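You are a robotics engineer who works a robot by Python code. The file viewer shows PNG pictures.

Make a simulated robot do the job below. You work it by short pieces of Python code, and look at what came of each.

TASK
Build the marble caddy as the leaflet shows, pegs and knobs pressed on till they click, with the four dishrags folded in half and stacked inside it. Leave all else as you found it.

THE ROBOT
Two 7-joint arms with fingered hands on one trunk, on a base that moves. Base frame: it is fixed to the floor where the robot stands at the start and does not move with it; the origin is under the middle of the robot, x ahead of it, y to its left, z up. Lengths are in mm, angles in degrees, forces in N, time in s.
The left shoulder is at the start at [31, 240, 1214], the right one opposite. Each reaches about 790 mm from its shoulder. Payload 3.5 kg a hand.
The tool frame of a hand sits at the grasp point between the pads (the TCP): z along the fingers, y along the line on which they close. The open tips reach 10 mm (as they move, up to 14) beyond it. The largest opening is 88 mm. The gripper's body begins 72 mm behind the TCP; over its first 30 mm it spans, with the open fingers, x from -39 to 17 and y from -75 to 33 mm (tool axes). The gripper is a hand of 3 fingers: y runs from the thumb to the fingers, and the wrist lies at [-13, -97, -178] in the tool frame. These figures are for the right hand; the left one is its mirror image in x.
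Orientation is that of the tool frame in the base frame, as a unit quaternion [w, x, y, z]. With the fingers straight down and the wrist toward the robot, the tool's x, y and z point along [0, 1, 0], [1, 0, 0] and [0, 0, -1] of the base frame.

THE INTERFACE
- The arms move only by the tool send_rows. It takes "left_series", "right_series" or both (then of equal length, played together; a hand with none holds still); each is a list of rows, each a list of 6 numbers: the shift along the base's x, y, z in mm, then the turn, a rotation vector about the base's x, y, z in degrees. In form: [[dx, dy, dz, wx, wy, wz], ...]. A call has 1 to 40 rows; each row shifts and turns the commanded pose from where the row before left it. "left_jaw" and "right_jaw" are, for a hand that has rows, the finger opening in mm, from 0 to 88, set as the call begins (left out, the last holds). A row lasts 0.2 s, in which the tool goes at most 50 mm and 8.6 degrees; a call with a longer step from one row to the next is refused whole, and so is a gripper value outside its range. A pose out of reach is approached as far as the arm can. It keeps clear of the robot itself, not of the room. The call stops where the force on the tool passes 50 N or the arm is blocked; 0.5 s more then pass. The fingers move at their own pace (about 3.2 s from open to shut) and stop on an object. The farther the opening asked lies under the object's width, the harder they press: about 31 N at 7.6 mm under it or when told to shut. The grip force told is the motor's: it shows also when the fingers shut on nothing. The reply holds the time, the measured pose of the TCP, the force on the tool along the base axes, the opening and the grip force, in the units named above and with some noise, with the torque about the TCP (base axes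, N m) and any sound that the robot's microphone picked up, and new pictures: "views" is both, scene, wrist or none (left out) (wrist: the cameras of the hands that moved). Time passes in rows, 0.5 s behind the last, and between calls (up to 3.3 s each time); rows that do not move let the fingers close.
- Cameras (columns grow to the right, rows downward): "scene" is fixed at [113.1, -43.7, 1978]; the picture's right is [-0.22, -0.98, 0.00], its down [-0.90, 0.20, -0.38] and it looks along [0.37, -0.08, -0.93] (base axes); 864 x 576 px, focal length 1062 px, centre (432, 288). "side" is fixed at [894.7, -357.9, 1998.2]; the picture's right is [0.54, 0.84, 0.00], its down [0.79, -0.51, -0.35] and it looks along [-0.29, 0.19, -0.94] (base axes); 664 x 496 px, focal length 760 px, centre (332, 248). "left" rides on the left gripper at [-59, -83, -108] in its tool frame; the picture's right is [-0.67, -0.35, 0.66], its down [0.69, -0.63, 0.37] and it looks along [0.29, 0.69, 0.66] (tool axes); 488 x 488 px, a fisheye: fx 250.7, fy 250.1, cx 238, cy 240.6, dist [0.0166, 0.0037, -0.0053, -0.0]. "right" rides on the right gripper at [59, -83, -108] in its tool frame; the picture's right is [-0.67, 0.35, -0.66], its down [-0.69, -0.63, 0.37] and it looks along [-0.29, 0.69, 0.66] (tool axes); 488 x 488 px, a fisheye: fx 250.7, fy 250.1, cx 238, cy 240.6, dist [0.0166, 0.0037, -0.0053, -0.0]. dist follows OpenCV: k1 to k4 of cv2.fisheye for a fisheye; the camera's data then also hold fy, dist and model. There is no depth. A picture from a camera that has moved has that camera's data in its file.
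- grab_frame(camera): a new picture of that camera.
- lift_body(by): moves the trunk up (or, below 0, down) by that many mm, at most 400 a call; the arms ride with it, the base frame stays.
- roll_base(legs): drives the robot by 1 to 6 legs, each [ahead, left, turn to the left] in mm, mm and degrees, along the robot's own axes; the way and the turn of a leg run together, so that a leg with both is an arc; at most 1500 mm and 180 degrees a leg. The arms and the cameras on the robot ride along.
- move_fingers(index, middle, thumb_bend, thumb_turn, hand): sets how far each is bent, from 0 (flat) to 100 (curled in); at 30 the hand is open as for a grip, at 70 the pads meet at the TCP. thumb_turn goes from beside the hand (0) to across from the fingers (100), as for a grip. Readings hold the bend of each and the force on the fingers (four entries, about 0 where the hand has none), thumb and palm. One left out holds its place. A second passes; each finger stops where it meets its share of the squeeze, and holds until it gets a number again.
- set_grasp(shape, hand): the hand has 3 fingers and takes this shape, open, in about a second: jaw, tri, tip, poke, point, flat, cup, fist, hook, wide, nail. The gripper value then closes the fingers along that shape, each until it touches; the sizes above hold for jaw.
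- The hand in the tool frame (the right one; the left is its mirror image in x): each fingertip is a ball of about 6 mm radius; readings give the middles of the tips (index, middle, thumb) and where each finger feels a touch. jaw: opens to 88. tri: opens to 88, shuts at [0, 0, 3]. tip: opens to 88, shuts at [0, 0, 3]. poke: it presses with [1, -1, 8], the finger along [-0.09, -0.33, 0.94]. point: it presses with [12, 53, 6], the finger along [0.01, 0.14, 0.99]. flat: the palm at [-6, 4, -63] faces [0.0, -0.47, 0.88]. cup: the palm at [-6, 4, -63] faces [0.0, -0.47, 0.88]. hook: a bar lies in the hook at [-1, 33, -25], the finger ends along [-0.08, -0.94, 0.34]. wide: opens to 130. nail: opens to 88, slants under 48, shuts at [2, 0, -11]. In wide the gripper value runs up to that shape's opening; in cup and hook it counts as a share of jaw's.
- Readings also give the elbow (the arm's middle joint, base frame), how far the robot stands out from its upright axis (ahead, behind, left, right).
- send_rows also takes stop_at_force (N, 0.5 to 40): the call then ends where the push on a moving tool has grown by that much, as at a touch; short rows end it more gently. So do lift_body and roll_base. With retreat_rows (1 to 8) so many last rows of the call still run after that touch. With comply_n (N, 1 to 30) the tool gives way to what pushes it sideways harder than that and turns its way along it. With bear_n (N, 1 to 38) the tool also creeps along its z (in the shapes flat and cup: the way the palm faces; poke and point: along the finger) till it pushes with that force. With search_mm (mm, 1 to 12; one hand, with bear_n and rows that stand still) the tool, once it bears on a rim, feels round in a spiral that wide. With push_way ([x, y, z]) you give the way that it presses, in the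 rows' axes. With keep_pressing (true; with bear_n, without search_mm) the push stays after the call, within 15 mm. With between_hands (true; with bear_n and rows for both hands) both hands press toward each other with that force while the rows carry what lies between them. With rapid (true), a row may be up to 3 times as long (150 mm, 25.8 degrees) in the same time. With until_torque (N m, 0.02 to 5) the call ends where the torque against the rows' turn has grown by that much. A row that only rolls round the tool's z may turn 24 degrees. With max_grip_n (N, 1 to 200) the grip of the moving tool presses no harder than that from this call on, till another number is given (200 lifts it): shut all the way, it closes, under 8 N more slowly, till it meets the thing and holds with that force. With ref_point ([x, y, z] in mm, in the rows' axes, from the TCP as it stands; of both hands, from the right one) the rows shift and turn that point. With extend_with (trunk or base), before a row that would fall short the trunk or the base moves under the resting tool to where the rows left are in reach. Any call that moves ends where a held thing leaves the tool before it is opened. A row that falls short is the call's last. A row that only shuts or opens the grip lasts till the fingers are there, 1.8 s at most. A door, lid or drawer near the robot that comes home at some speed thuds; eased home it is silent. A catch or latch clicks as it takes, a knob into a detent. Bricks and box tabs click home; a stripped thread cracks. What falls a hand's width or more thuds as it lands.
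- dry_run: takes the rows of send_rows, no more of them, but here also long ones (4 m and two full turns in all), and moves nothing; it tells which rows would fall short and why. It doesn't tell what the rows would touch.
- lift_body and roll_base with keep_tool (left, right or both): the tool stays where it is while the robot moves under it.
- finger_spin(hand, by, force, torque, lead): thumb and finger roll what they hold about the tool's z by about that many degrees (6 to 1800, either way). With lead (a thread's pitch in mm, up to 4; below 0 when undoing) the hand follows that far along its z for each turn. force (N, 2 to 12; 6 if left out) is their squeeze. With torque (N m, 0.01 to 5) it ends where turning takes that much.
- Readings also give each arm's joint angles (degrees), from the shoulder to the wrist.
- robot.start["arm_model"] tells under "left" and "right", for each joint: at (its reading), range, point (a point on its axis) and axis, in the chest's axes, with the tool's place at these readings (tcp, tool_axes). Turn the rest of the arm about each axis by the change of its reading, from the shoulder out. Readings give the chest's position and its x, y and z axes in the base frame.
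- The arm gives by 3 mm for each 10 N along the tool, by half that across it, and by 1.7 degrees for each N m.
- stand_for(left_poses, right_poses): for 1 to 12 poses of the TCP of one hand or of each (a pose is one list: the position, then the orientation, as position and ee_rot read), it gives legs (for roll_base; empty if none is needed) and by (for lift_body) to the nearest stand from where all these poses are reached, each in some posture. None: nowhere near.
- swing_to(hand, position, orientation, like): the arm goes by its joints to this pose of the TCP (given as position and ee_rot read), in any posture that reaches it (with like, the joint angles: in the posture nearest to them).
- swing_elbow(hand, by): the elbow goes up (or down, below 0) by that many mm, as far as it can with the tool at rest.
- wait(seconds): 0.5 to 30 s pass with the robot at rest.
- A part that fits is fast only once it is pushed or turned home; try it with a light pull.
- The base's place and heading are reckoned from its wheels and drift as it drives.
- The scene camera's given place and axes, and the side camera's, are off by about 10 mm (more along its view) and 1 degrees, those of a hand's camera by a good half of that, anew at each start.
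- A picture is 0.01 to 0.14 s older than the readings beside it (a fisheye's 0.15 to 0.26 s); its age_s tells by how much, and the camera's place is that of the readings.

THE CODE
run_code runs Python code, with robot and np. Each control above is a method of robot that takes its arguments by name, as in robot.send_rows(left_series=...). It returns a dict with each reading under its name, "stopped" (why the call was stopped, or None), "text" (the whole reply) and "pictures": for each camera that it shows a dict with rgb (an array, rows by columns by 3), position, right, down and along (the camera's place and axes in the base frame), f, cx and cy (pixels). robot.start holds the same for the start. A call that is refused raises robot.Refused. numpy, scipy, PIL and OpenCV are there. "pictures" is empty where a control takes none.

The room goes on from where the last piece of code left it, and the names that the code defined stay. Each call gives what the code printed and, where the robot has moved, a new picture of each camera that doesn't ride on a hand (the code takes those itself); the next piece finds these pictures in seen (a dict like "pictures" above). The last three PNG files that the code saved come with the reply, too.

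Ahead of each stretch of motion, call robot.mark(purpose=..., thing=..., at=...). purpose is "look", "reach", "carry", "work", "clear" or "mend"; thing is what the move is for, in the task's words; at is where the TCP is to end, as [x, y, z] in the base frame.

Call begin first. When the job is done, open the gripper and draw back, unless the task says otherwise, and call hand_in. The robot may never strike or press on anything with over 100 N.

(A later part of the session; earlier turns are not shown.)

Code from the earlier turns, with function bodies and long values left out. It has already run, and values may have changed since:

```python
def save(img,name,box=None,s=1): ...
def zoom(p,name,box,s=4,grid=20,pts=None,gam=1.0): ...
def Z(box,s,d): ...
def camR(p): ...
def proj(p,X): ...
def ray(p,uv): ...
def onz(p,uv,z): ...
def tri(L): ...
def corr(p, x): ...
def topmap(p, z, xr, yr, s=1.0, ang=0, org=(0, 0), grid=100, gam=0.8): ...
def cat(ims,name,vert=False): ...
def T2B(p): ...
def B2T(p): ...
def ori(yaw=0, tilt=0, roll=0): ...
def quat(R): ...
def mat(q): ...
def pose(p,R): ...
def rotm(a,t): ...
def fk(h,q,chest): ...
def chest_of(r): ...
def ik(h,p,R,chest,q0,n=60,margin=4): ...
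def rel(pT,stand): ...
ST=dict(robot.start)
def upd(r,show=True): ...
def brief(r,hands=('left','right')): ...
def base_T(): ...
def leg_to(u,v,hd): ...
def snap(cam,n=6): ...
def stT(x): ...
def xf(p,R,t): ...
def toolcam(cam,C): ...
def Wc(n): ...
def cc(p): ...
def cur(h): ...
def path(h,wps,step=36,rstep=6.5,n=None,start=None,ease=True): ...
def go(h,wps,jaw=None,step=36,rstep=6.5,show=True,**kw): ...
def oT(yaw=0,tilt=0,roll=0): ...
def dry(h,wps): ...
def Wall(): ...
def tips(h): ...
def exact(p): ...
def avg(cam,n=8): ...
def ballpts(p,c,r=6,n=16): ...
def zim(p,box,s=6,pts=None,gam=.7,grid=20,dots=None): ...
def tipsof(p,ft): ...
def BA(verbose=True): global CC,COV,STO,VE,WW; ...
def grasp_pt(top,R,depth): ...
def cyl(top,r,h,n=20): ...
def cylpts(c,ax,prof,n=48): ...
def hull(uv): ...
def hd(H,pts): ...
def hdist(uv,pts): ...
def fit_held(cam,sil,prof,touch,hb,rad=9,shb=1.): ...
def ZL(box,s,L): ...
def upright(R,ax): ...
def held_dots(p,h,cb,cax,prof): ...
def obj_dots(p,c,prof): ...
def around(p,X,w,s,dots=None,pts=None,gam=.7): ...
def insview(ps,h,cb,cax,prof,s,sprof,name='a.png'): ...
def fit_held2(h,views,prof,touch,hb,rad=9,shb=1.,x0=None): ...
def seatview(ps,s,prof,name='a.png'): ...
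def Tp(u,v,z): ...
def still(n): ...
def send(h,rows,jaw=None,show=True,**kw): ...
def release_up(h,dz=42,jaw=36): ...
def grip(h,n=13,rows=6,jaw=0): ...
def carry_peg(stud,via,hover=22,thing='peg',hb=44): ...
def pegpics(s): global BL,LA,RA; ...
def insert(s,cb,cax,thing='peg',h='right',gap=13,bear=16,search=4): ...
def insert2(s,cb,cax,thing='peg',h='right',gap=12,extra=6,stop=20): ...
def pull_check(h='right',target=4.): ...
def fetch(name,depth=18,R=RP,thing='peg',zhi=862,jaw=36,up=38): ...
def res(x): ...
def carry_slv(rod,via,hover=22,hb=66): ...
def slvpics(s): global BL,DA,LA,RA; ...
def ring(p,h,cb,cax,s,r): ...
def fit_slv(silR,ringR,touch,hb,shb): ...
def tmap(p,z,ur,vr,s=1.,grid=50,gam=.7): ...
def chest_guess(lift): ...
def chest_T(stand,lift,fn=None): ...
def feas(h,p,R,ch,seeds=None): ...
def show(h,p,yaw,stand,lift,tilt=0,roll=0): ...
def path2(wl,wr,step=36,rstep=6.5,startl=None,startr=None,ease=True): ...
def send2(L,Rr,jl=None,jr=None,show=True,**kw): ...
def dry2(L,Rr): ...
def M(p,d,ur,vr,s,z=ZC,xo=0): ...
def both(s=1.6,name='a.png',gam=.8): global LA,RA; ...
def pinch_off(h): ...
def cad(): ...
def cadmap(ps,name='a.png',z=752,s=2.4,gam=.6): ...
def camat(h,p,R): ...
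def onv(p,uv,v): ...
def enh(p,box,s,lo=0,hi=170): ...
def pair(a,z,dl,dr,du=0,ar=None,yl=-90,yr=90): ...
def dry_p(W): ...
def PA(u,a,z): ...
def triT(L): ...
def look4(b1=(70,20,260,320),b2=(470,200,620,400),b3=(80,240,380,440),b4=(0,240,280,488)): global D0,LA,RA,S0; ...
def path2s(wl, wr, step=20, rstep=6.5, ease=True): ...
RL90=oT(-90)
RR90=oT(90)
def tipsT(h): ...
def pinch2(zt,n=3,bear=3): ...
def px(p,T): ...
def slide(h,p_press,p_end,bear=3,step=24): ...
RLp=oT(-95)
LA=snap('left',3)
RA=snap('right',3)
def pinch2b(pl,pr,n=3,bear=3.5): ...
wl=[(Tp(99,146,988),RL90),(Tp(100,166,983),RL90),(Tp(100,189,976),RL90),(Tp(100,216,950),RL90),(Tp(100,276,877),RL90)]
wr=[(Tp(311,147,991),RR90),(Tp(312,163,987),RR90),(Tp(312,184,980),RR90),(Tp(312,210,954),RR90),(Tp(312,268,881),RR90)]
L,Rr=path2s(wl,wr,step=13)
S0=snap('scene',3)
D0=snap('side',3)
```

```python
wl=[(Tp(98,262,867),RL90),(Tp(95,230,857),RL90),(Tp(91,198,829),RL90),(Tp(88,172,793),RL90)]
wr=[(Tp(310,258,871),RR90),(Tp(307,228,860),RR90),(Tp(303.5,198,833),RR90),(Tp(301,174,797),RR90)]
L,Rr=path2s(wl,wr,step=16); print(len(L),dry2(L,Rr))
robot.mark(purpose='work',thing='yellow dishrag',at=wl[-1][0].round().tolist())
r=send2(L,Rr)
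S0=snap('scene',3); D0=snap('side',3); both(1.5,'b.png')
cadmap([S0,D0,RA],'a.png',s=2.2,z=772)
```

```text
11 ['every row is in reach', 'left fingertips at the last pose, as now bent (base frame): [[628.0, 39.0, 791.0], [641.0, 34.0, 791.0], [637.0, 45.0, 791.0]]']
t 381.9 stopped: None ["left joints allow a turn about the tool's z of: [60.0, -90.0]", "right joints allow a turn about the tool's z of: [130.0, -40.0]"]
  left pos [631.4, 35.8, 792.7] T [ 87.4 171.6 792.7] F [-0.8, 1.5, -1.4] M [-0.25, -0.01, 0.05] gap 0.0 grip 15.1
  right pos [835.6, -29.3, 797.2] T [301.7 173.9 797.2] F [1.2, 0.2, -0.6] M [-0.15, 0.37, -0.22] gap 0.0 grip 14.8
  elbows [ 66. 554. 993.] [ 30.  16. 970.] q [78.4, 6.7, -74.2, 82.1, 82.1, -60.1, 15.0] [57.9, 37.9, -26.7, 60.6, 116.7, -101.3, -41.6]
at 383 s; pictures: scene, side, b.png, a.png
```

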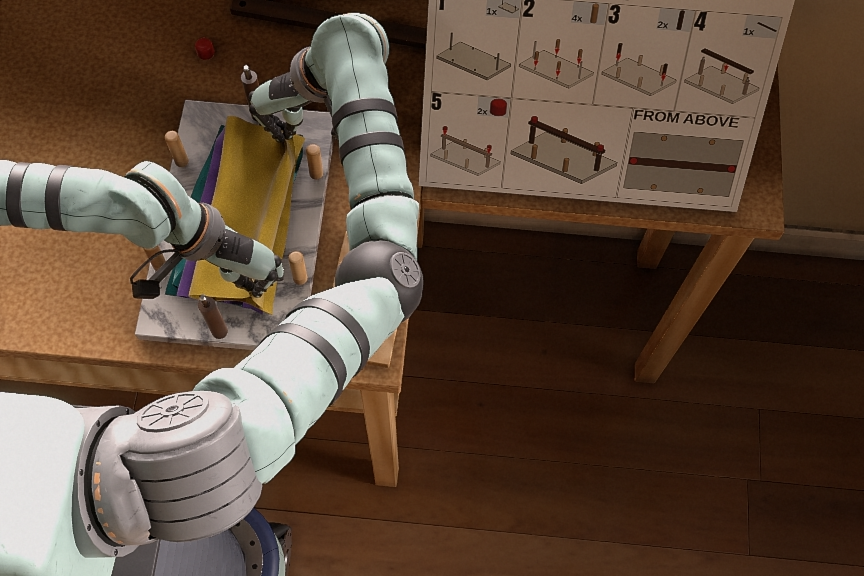

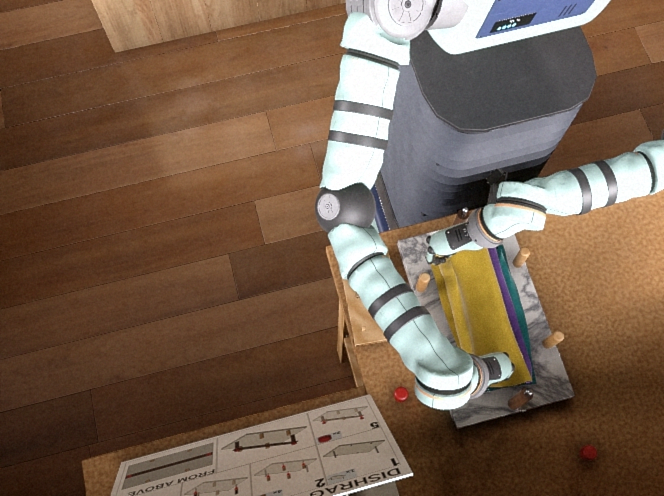

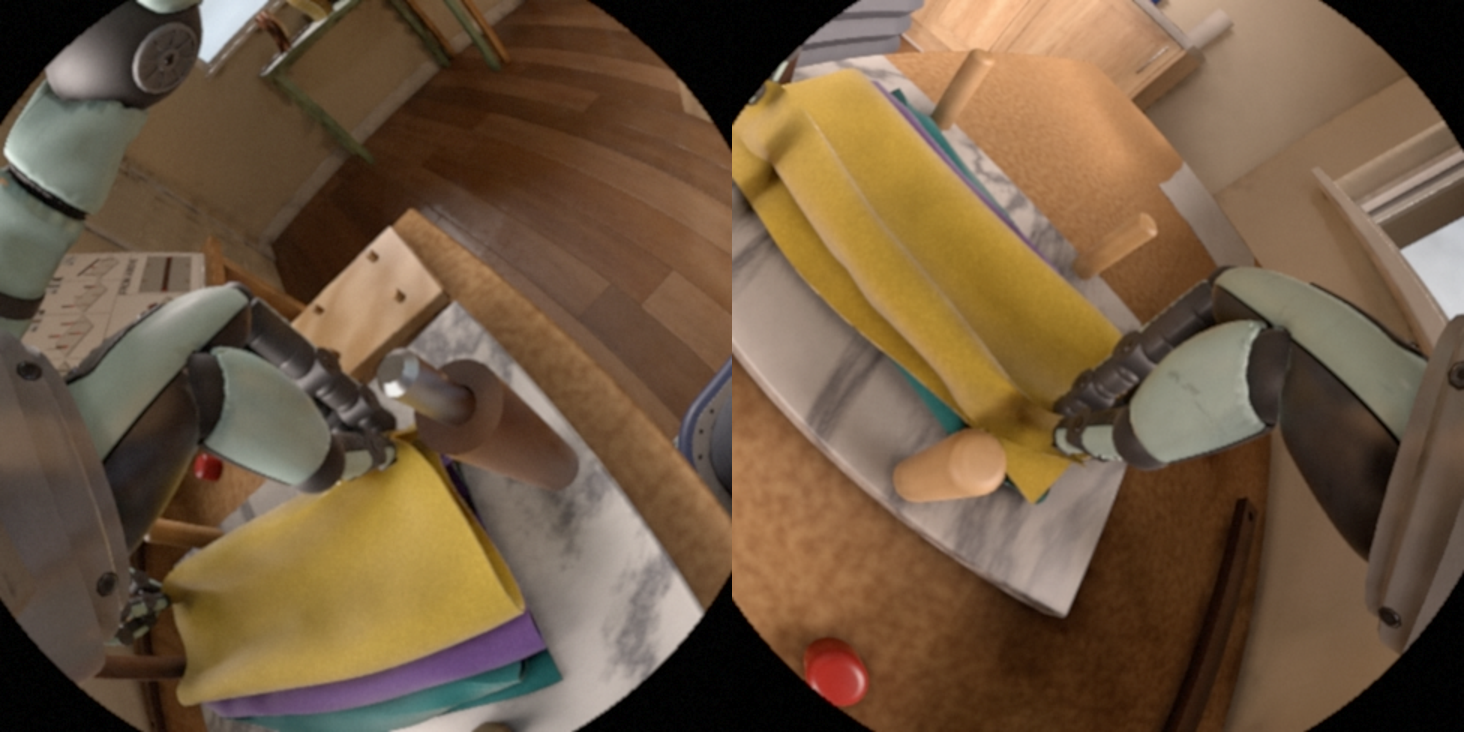

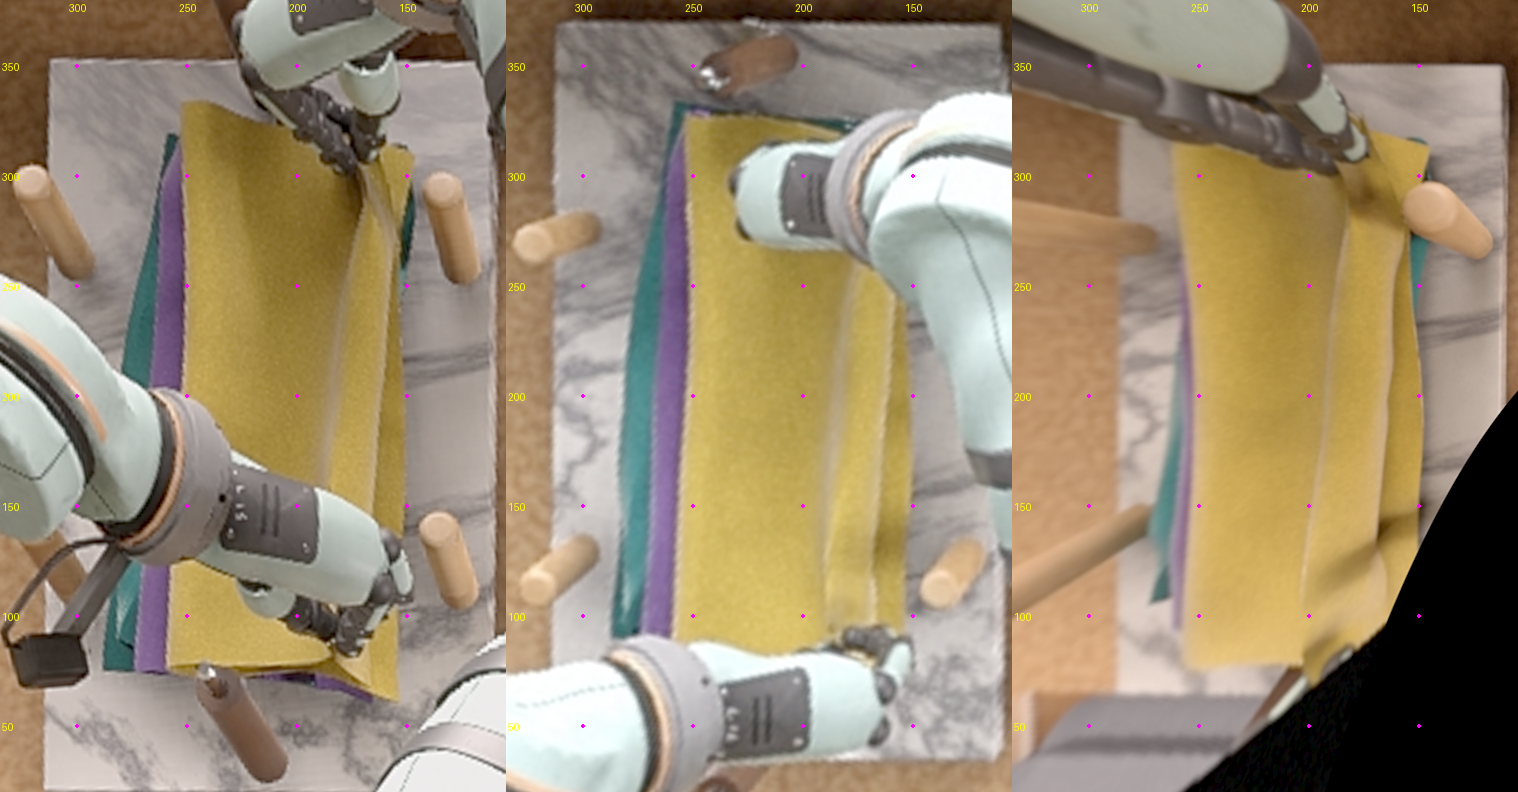

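```python
wl=[(Tp(87,169,783),RL90)]
wr=[(Tp(301,172,788),RR90)]
L,Rr=path2s(wl,wr,step=5); print(len(L))
r=send2(L,Rr)
robot.mark(purpose='clear',thing='yellow dishrag',at=Tp(90,185,880).round().tolist())
r=send2(still(4),still(4),22,22)
S0=snap('scene',3); D0=snap('side',3); both(1.5,'b.png')
cadmap([S0,D0,RA],'a.png',s=2.2,z=772)
```

```text
4
t 387.7 stopped: None ["left joints allow a turn about the tool's z of: [50.0, -80.0]", "right joints allow a turn about the tool's z of: [130.0, -30.0]"]
  left pos [630.8, 33.7, 783.5] T [ 87.5 169.5 783.5] F [-0.2, 0.9, -2.1] M [-0.3, 0.02, -0.05] gap 0.0 grip 15.8
  right pos [834.2, -30.1, 787.6] T [300.7 172.7 787.6] F [1.3, -0.7, 0.3] M [-0.05, 0.1, 0.02] gap 0.0 grip 14.8
  elbows [ 62. 552. 988.] [ 29.  19. 967.] q [77.6, 5.8, -74.6, 80.6, 81.3, -59.2, 13.9] [57.5, 37.3, -26.9, 59.5, 116.0, -101.1, -43.2]
t 389.3 stopped: None ["left joints allow a turn about the tool's z of: [50.0, -80.0]", "right joints allow a turn about the tool's z of: [130.0, -30.0]"]
  left pos [630.7, 33.5, 783.6] T [ 87.5 169.2 783.6] F [-0.2, 0.9, -2.3] M [-0.29, 0.01, -0.05] gap 23.1 grip 0.1
  right pos [834.2, -30.3, 787.7] T [300.7 172.6 787.7] F [1.3, -0.6, 0.2] M [-0.05, 0.1, 0.02] gap 23.1 grip 0.0
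  elbows [ 62. 552. 988.] [ 29.  19. 967.] q [77.6, 5.8, -74.6, 80.6, 81.3, -59.2, 14.0] [57.5, 37.3, -26.9, 59.6, 116.0, -101.0, -43.1]
at 389 s; pictures: scene, side, b.png, a.png
```

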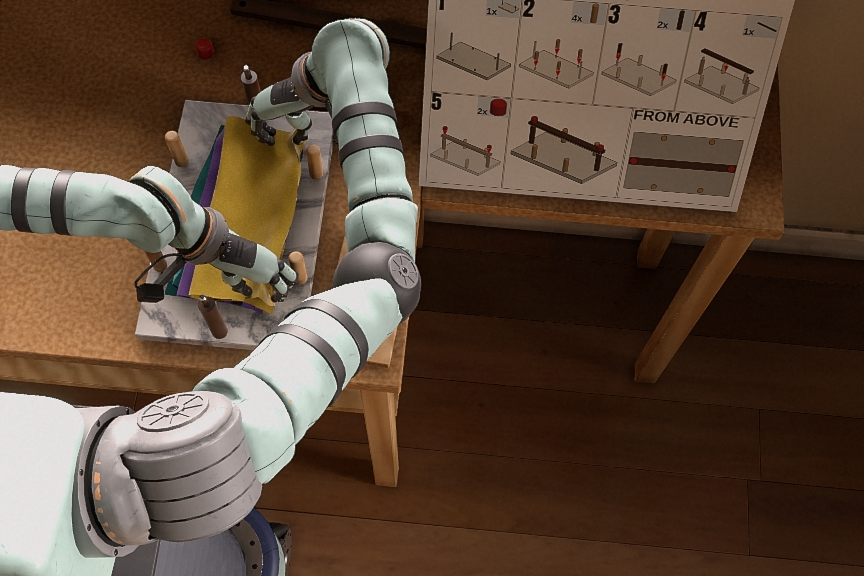

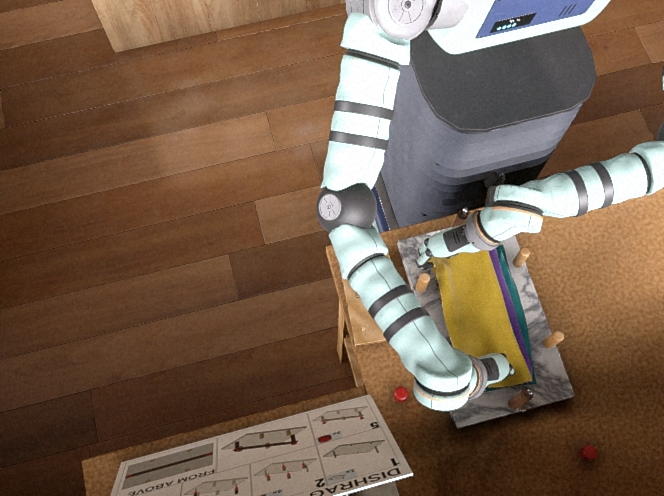

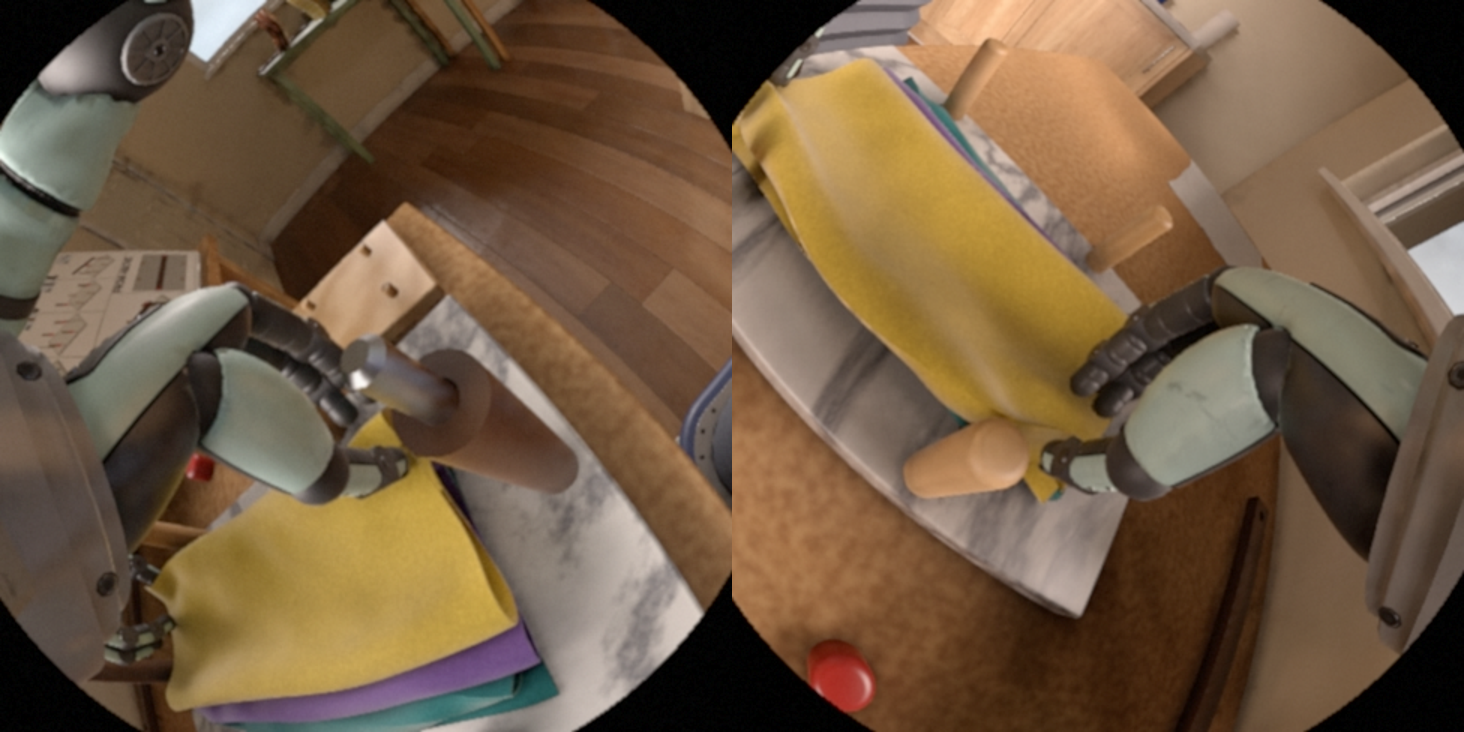

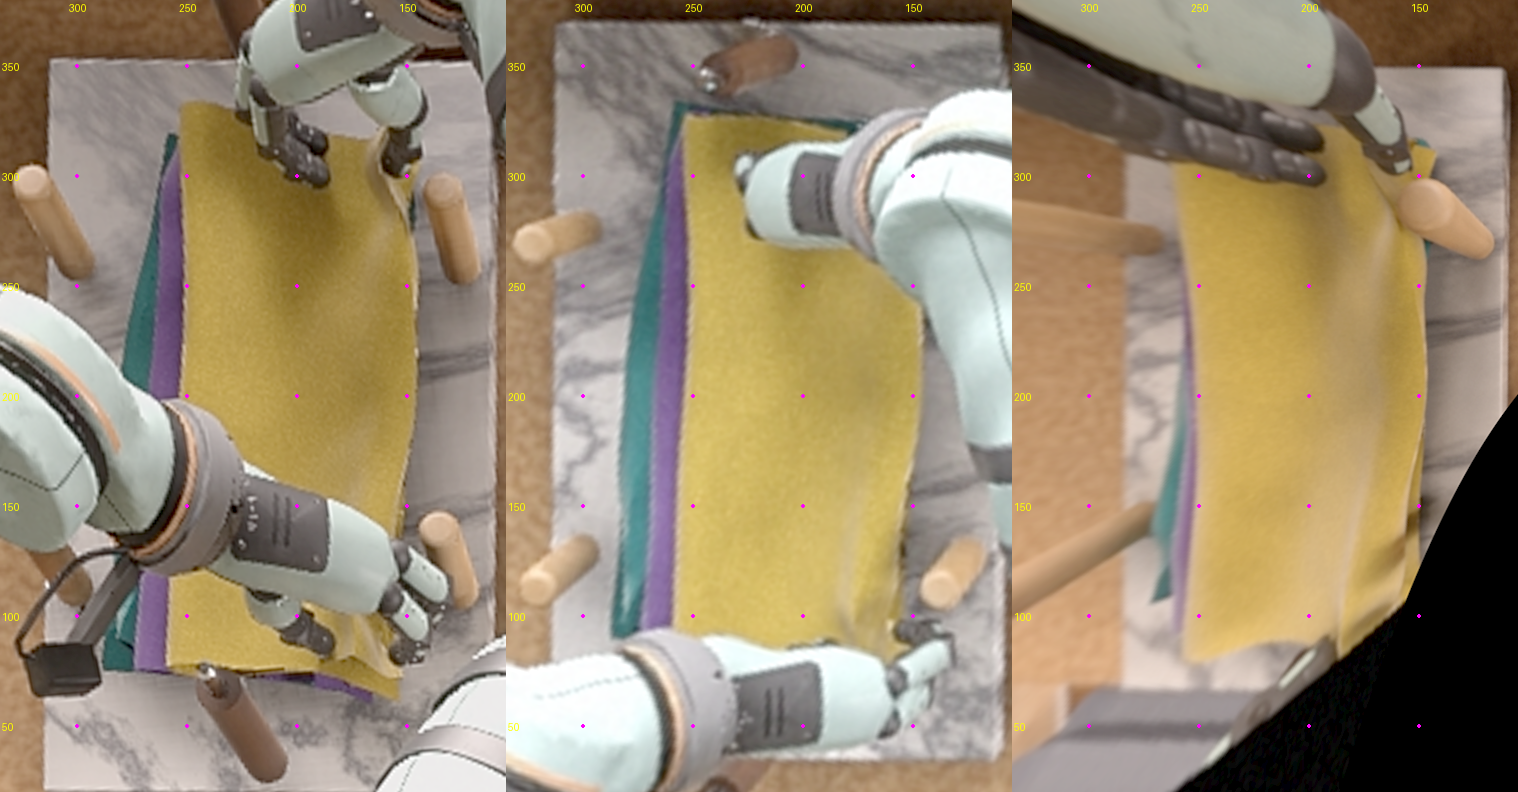

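```python
wl=[(Tp(88,172,835),RL90),(Tp(100,255,890),RL90),(Tp(200,490,880),RL90),(Tp(288,645,800),oT(-91)),(Tp(295,658,748),oT(-91))]
wr=[(Tp(300,174,840),RR90),(Tp(296,210,885),RR90),(Tp(284,268,905),RR90),(Tp(280,282,905),RR90),(Tp(280,284,905),RR90)]
L,Rr=path2s(wl,wr,step=36); print(len(L),dry2(L,Rr))
robot.mark(purpose='reach',thing='grey dishrag',at=wl[-1][0].round().tolist())
r=send2(L,Rr,29,29)
S0=snap('scene',3); D0=snap('side',3); both(1.5,'b.png')
cadmap([S0,D0,RA],'a.png',s=2.2,z=772)
cat([tmap(LA,731,(255,355),(605,705),7,grid=10)],'c.png'); print(tipsT('left'))
```

```text
22 ['every row is in reach', 'left fingertips at the last pose, as now bent (base frame): [[971.0, 418.0, 745.0], [984.0, 413.0, 745.0], [987.0, 449.0, 746.0]]']
t 394.9 stopped: None ["left joints allow a turn about the tool's z of: [20.0, -180.0]", "right joints allow a turn about the tool's z of: [140.0, -70.0]"]
  left pos [980.9, 431.7, 748.5] T [294.9 657.3 748.5] F [0.1, 1.7, -2.2] M [-0.31, 0.16, -0.01] gap 28.2 grip 0.1
  right pos [849.6, 81.6, 905.5] T [280.2 283.6 905.5] F [0.6, -0.8, 0.2] M [0.02, 0.07, -0.2] gap 28.6 grip 0.0
  elbows [ 25. 775. 996.] [  57.   34. 1006.] q [61.3, 46.0, -47.8, 48.4, 133.4, -89.7, -63.6] [67.2, 37.4, -32.7, 77.9, 119.2, -101.7, -16.8]
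[[290.2 637.2 745.7]
 [304.4 637.3 745.8]
 [294.5 678.3 746.7]]
at 395 s; pictures: scene, side, b.png, a.png, c.png
```

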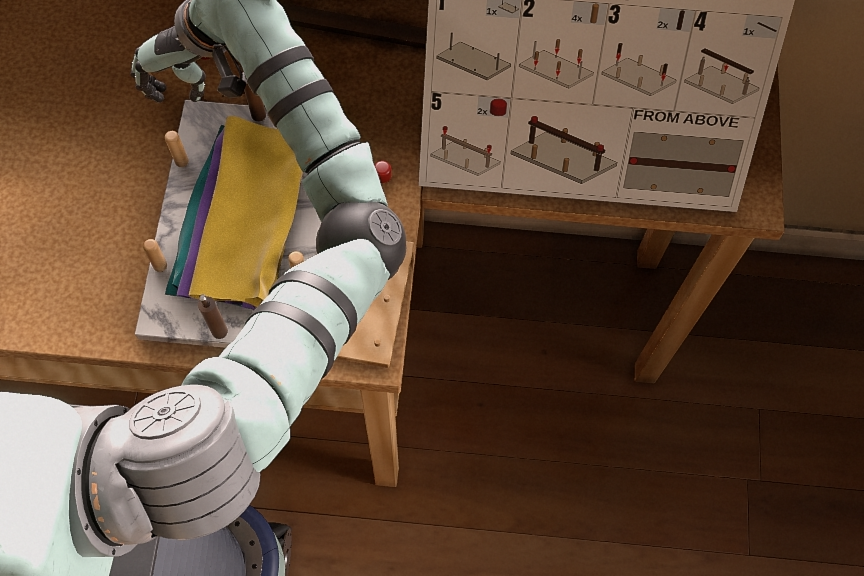

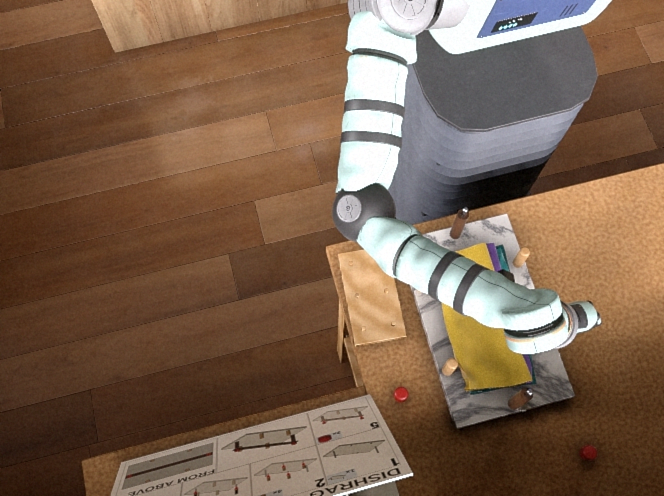

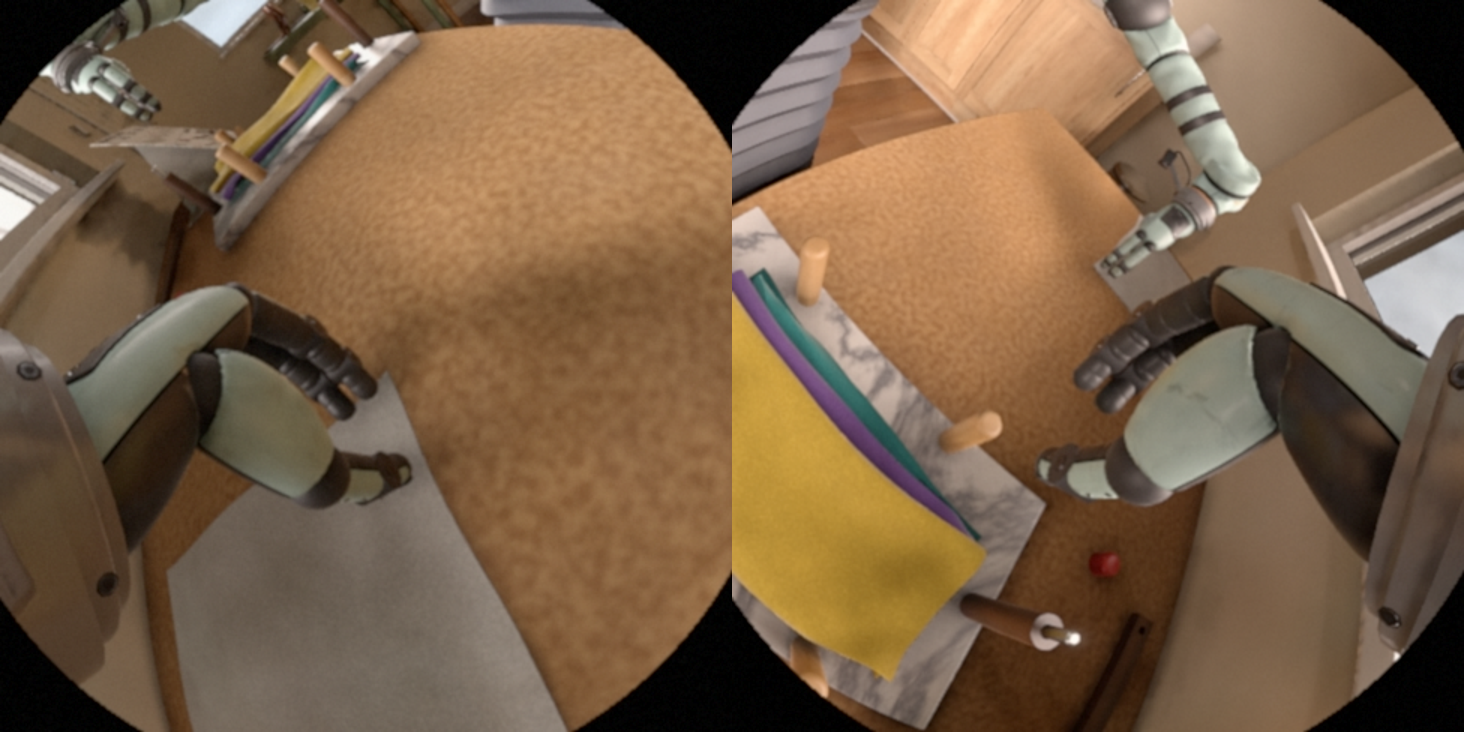

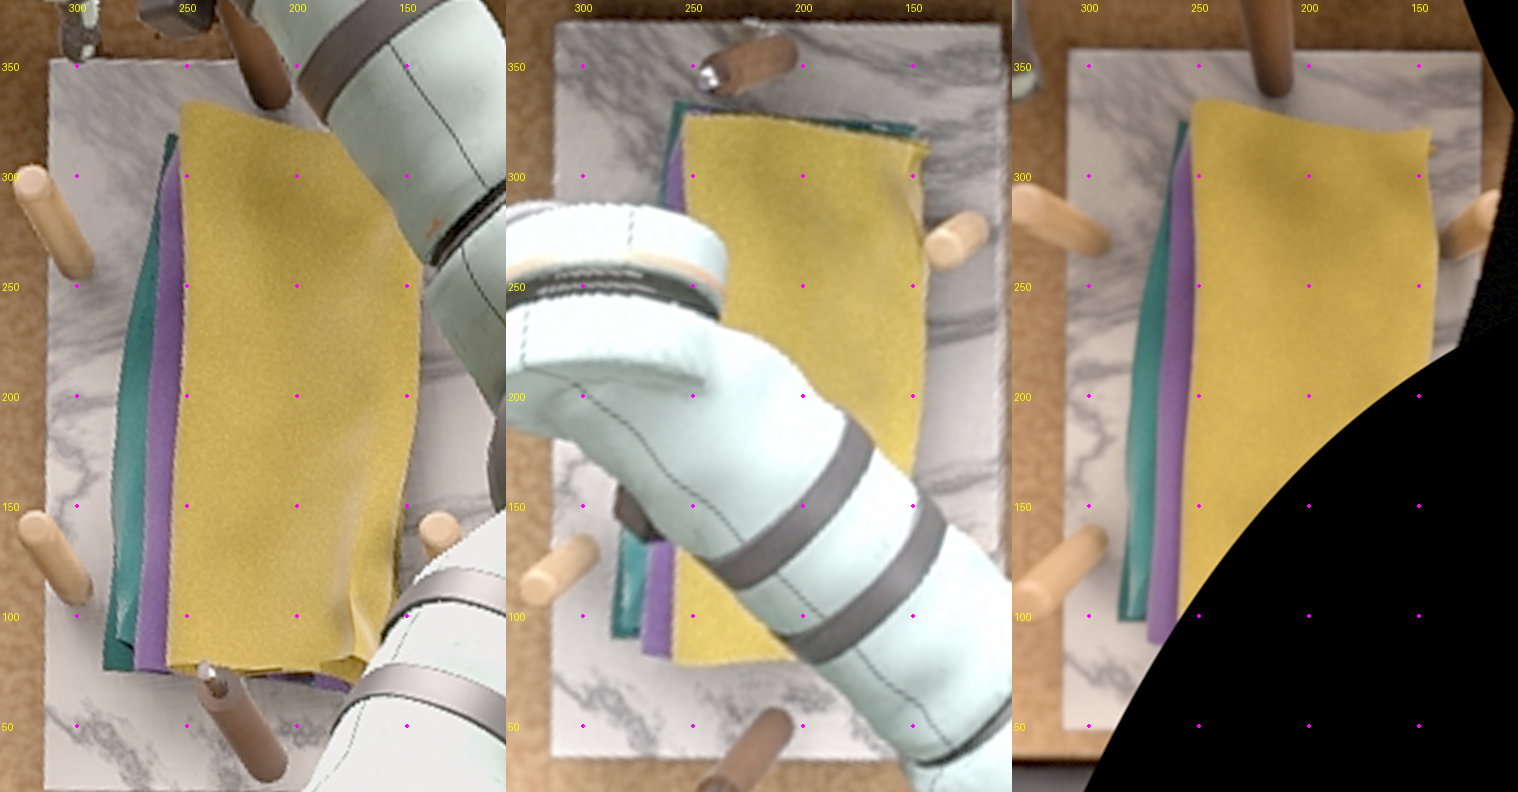

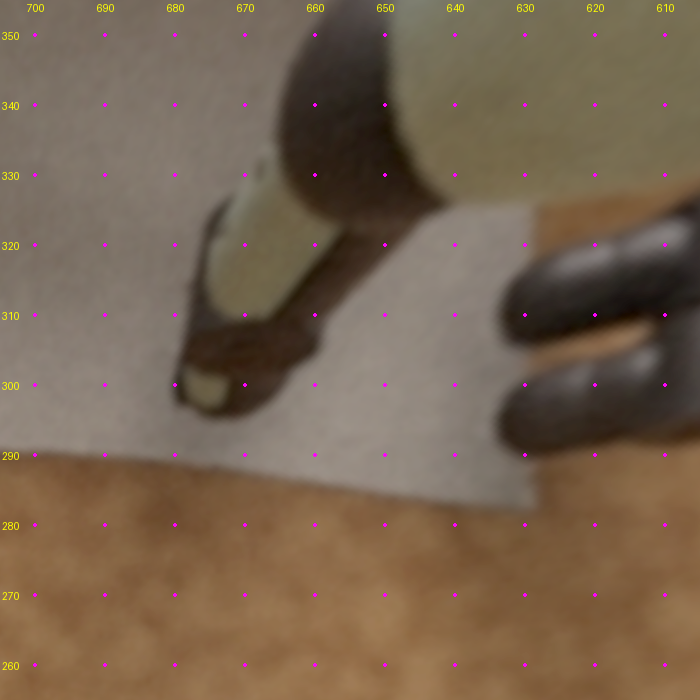

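```python
robot.mark(purpose='work',thing='grey dishrag',at=Tp(299,657,741).round().tolist())
r=go('left',[(Tp(299.5,657.5,743),RLp)],step=10)
r=send('left',still(3),bear_n=3.5); print(tipsT('left'))
r=send('left',still(7),0,bear_n=3.5,max_grip_n=15); print(ST['left_fingertips'])
LA=snap('left',3); im=zim(LA,(170,210,330,380),3.5,grid=20,gam=.6)
robot.mark(purpose='carry',thing='grey dishrag',at=Tp(58,390,752).round().tolist())
r=go('left',[(Tp(290,648,752),RLp),(Tp(190,510,754),oT(-92)),(Tp(58,390,752),RL90)],step=24)
S0=snap('scene',3); D0=snap('side',3); both(1.5,'b.png')
cat([im]+[tmap(p,731,(-10,380),(330,680),1.5) for p in (S0,RA)],'c.png'); print(ST['left_fingertips'])
```

```text
t 395.7 stopped: None ["left joints allow a turn about the tool's z of: [10.0, -60.0]"]
  left pos [986.3, 430.5, 742.4] T [300.4 657.8 742.4] F [-0.3, 0.7, -0.5] M [-0.21, -0.08, -0.04] gap 28.2 grip 0.1
t 396.8 stopped: None ["left joints allow a turn about the tool's z of: [10.0, -60.0]"]
  left pos [986.3, 430.4, 741.8] T [300.5 657.7 741.8] F [-1.1, 1.5, 4.0] M [-0.36, 0.07, -0.03] gap 29.2 grip 0.0
[[294.1 638.1 738.9]
 [308.3 637.1 739. ]
 [301.7 678.7 740.1]]
t 400.5 stopped: None ["left joints allow a turn about the tool's z of: [10.0, -60.0]"]
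  left pos [986.5, 430.7, 741.1] T [300.6 658.1 741.1] F [0.5, 2.4, 3.3] M [-0.19, 0.04, 0.03] gap 0.3 grip 14.7
[[-5.7, -0.6, 1.9], [7.0, -2.6, 2.2], [0.4, -12.0, 1.5]]
t 404.8 stopped: None ["left joints allow a turn about the tool's z of: [250.0, -110.0]"]
  left pos [671.1, 251.7, 750.4] T [ 57.3 389.1 750.4] F [0.1, 1.5, -1.6] M [-0.24, 0.06, -0.05] gap 0.0 grip 15.3
[[-5.7, -0.6, 1.9], [7.0, -2.6, 2.2], [0.4, -12.0, 1.5]]
at 405 s; pictures: scene, side, b.png, c.png
```

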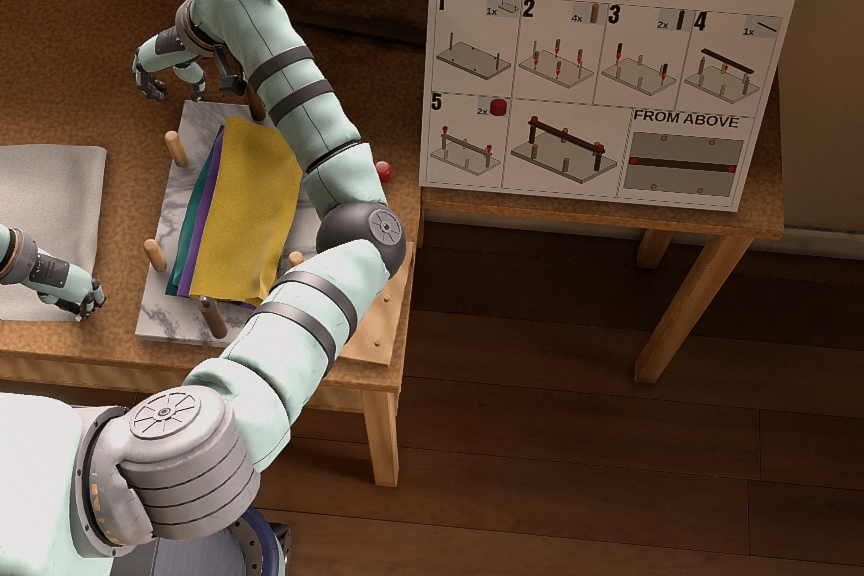

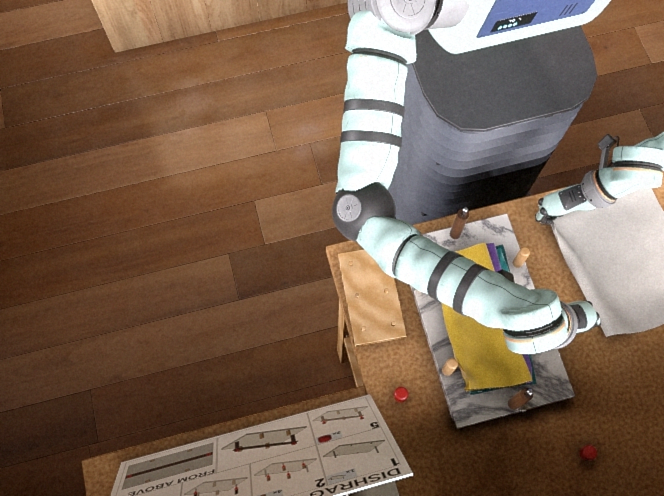

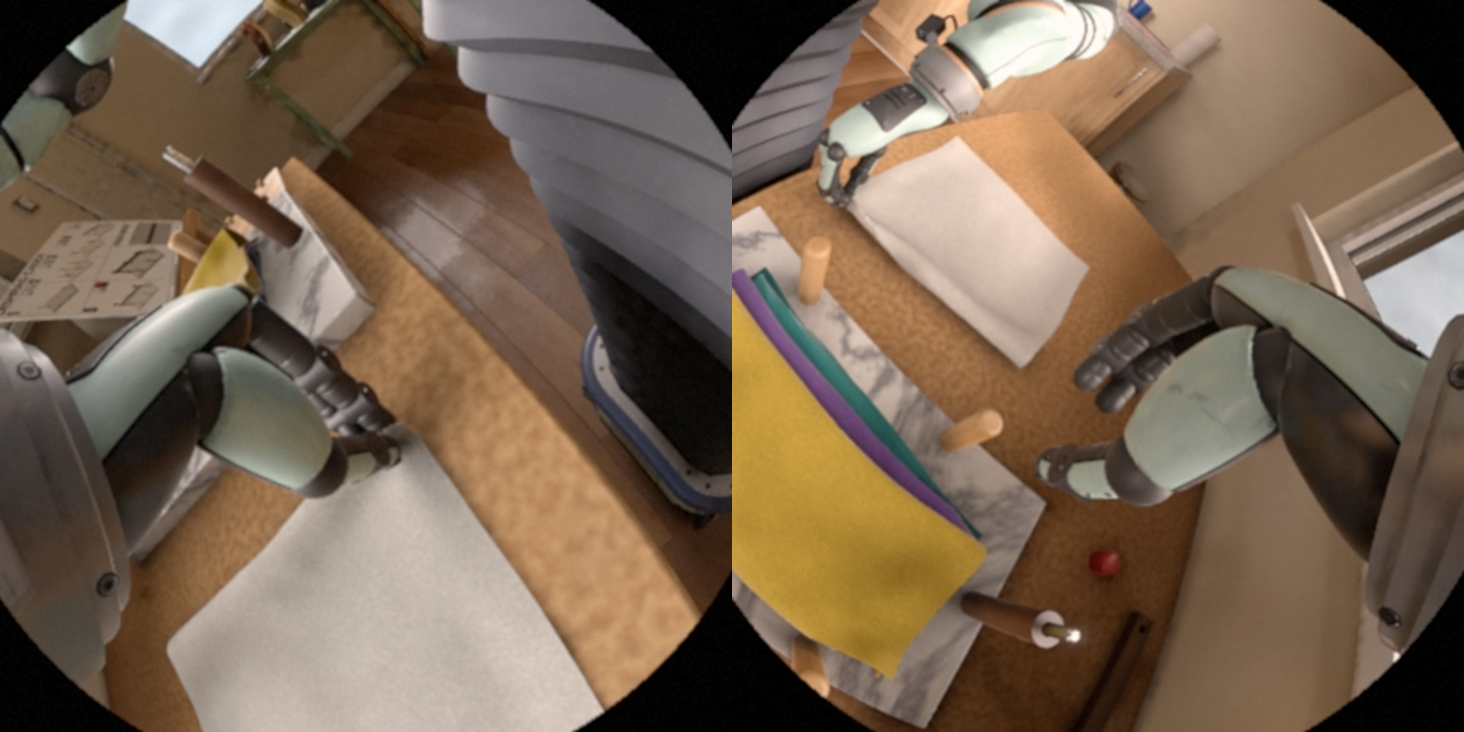

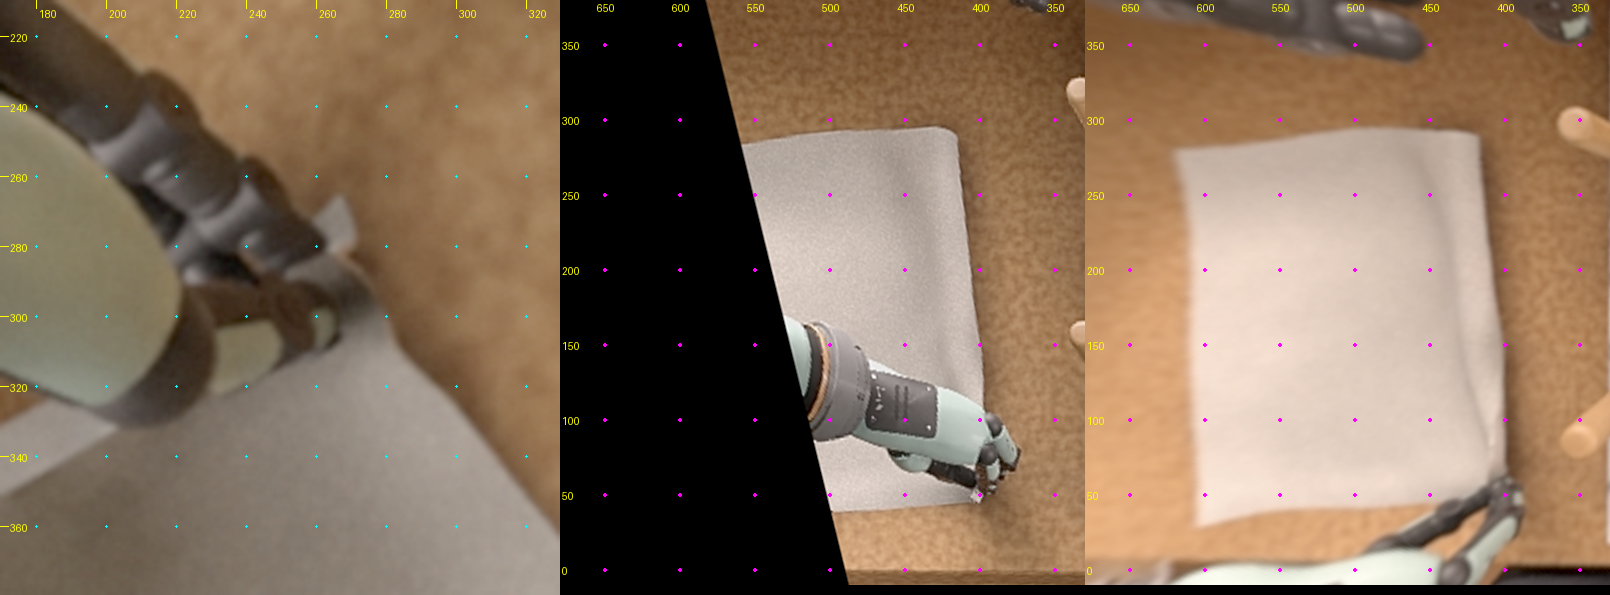

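```python
S0=snap('scene',8); D0=snap('side',8); RA=snap('right',8); LA=snap('left',8)
cat([zim(S0,(75,130,120,180),12,grid=10,gam=1.),zim(D0,(590,305,640,350),13,grid=10,gam=1.5)],'a.png')
cat([zim(RA,(165,205,225,255),12,grid=10,gam=1.3),zim(LA,(100,400,160,460),10,grid=10,gam=1.3)],'b.png')
```

```text
at 405 s; pictures: a.png, b.png
```

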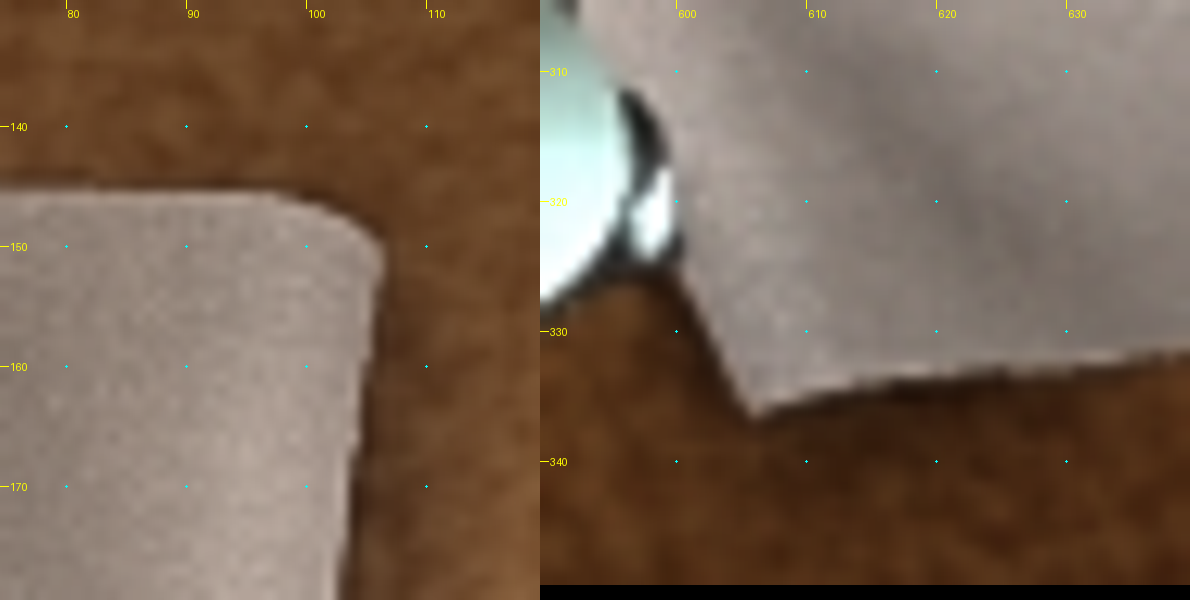

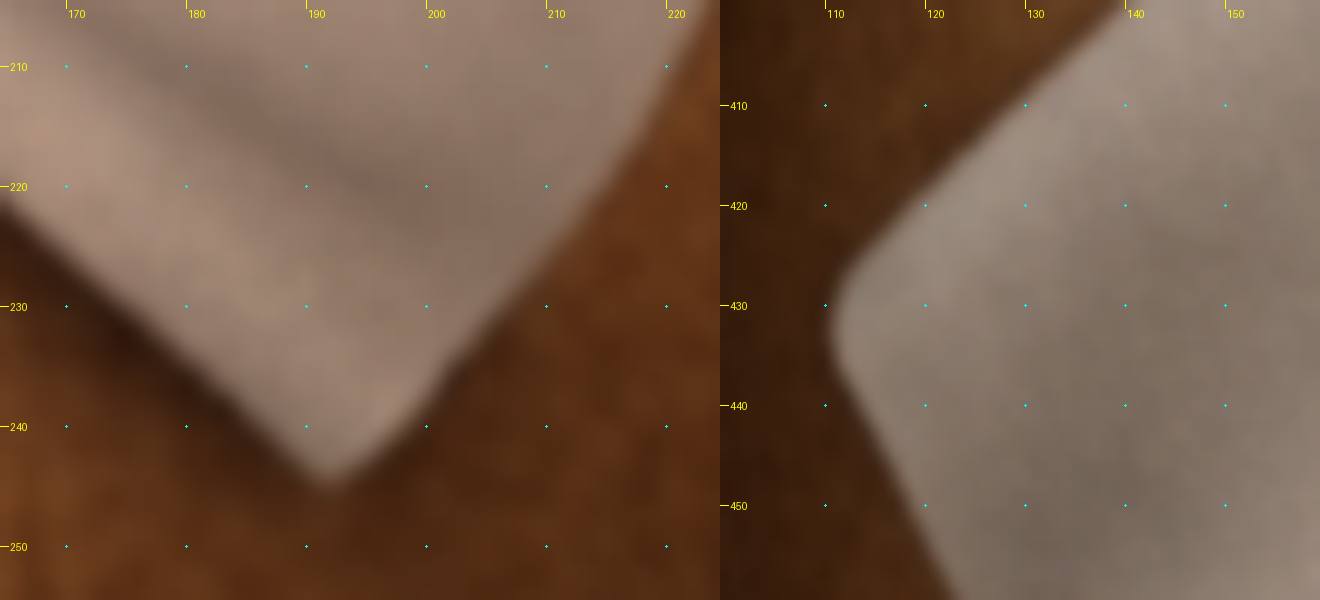

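```python
print('edge',triT([(S0,(106.3,150.5)),(D0,(605.8,336.5)),(RA,(192,245)),(LA,(114,425))]))
print('top',triT([(S0,(99,145.8)),(D0,(613,334.6)),(RA,(198,240)),(LA,(110.8,433))]))
for z in (731,738,745,752): print(z,'scene',[B2T(onz(cc(S0),uv,z))[:2].round(1).tolist() for uv in [(106.3,150.5),(99,145.8),(85,145.3)]],'left',[B2T(onz(cc(LA),uv,z))[:2].round(1).tolist() for uv in [(114,425),(110.8,433),(116,445)]],'side',[B2T(onz(cc(D0),uv,z))[:2].round(1).tolist() for uv in [(605.8,336.5),(613,334.6),(625,333)]])
```

```text
edge (array([287. , 412.9, 739.3]), [[0.1, -1.3], [0.0, 0.1], [-0.2, -1.0], [1.0, -0.7]])
top (array([288.6, 422.3, 745.1]), [[-0.6, -0.4], [-0.5, 0.7], [0.1, -1.0], [0.4, -0.5]])
731 scene [[289.5, 415.8], [295.8, 427.0], [294.8, 445.8]] left [[310.5, 408.7], [325.9, 416.3], [316.5, 433.5]] side [[285.6, 416.4], [285.7, 429.7], [288.5, 450.9]]
738 scene [[285.7, 413.1], [291.9, 424.2], [291.0, 442.9]] left [[293.6, 412.3], [308.1, 419.5], [299.2, 435.8]] side [[286.6, 413.5], [286.7, 426.7], [289.5, 447.7]]
745 scene [[281.9, 410.4], [288.1, 421.4], [287.1, 440.1]] left [[276.7, 415.9], [290.4, 422.7], [282.0, 438.0]] side [[287.6, 410.5], [287.7, 423.7], [290.4, 444.6]]
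752 scene [[278.1, 407.7], [284.3, 418.7], [283.3, 437.2]] left [[259.8, 419.5], [272.6, 425.9], [264.8, 440.3]] side [[288.5, 407.6], [288.7, 420.7], [291.4, 441.5]]
at 405 s; pictures: none, as the robot has not moved
```

```python
RRg=oT(94,2)
robot.mark(purpose='reach',thing='grey dishrag',at=Tp(275,426,746).round().tolist())
w=[(Tp(278,345,885),RR90),(Tp(276,415,825),oT(93)),(Tp(275,425,780),RRg),(Tp(275,425.5,752),RRg)]
print(dry('right',w+[(Tp(275,445,740),RRg)]))
r=go('right',w,jaw=38,step=32)
RA=snap('right',4); print(tipsT('right'))
cat([zim(RA,(150,210,330,380),4,grid=20,gam=1.),tmap(RA,738,(225,325),(380,480),7,grid=10,gam=1.)],'c.png')
```

```text
every row is in reach
right fingertips at the last pose, as now bent (base frame): [[896.0, 259.0, 738.0], [909.0, 254.0, 738.0], [890.0, 217.0, 736.0]]
t 407.3 stopped: None ["right joints allow a turn about the tool's z of: [130.0, -20.0]"]
  right pos [889.1, 218.2, 751.2] T [274.8 425.7 751.2] F [0.2, -0.3, 0.7] M [-0.05, 0.06, -0.11] gap 37.1 grip 0.0
[[267.6 450.1 748.7]
 [282.  451.2 748.6]
 [276.5 399.8 747.3]]
at 407 s; pictures: scene, side, c.png
```

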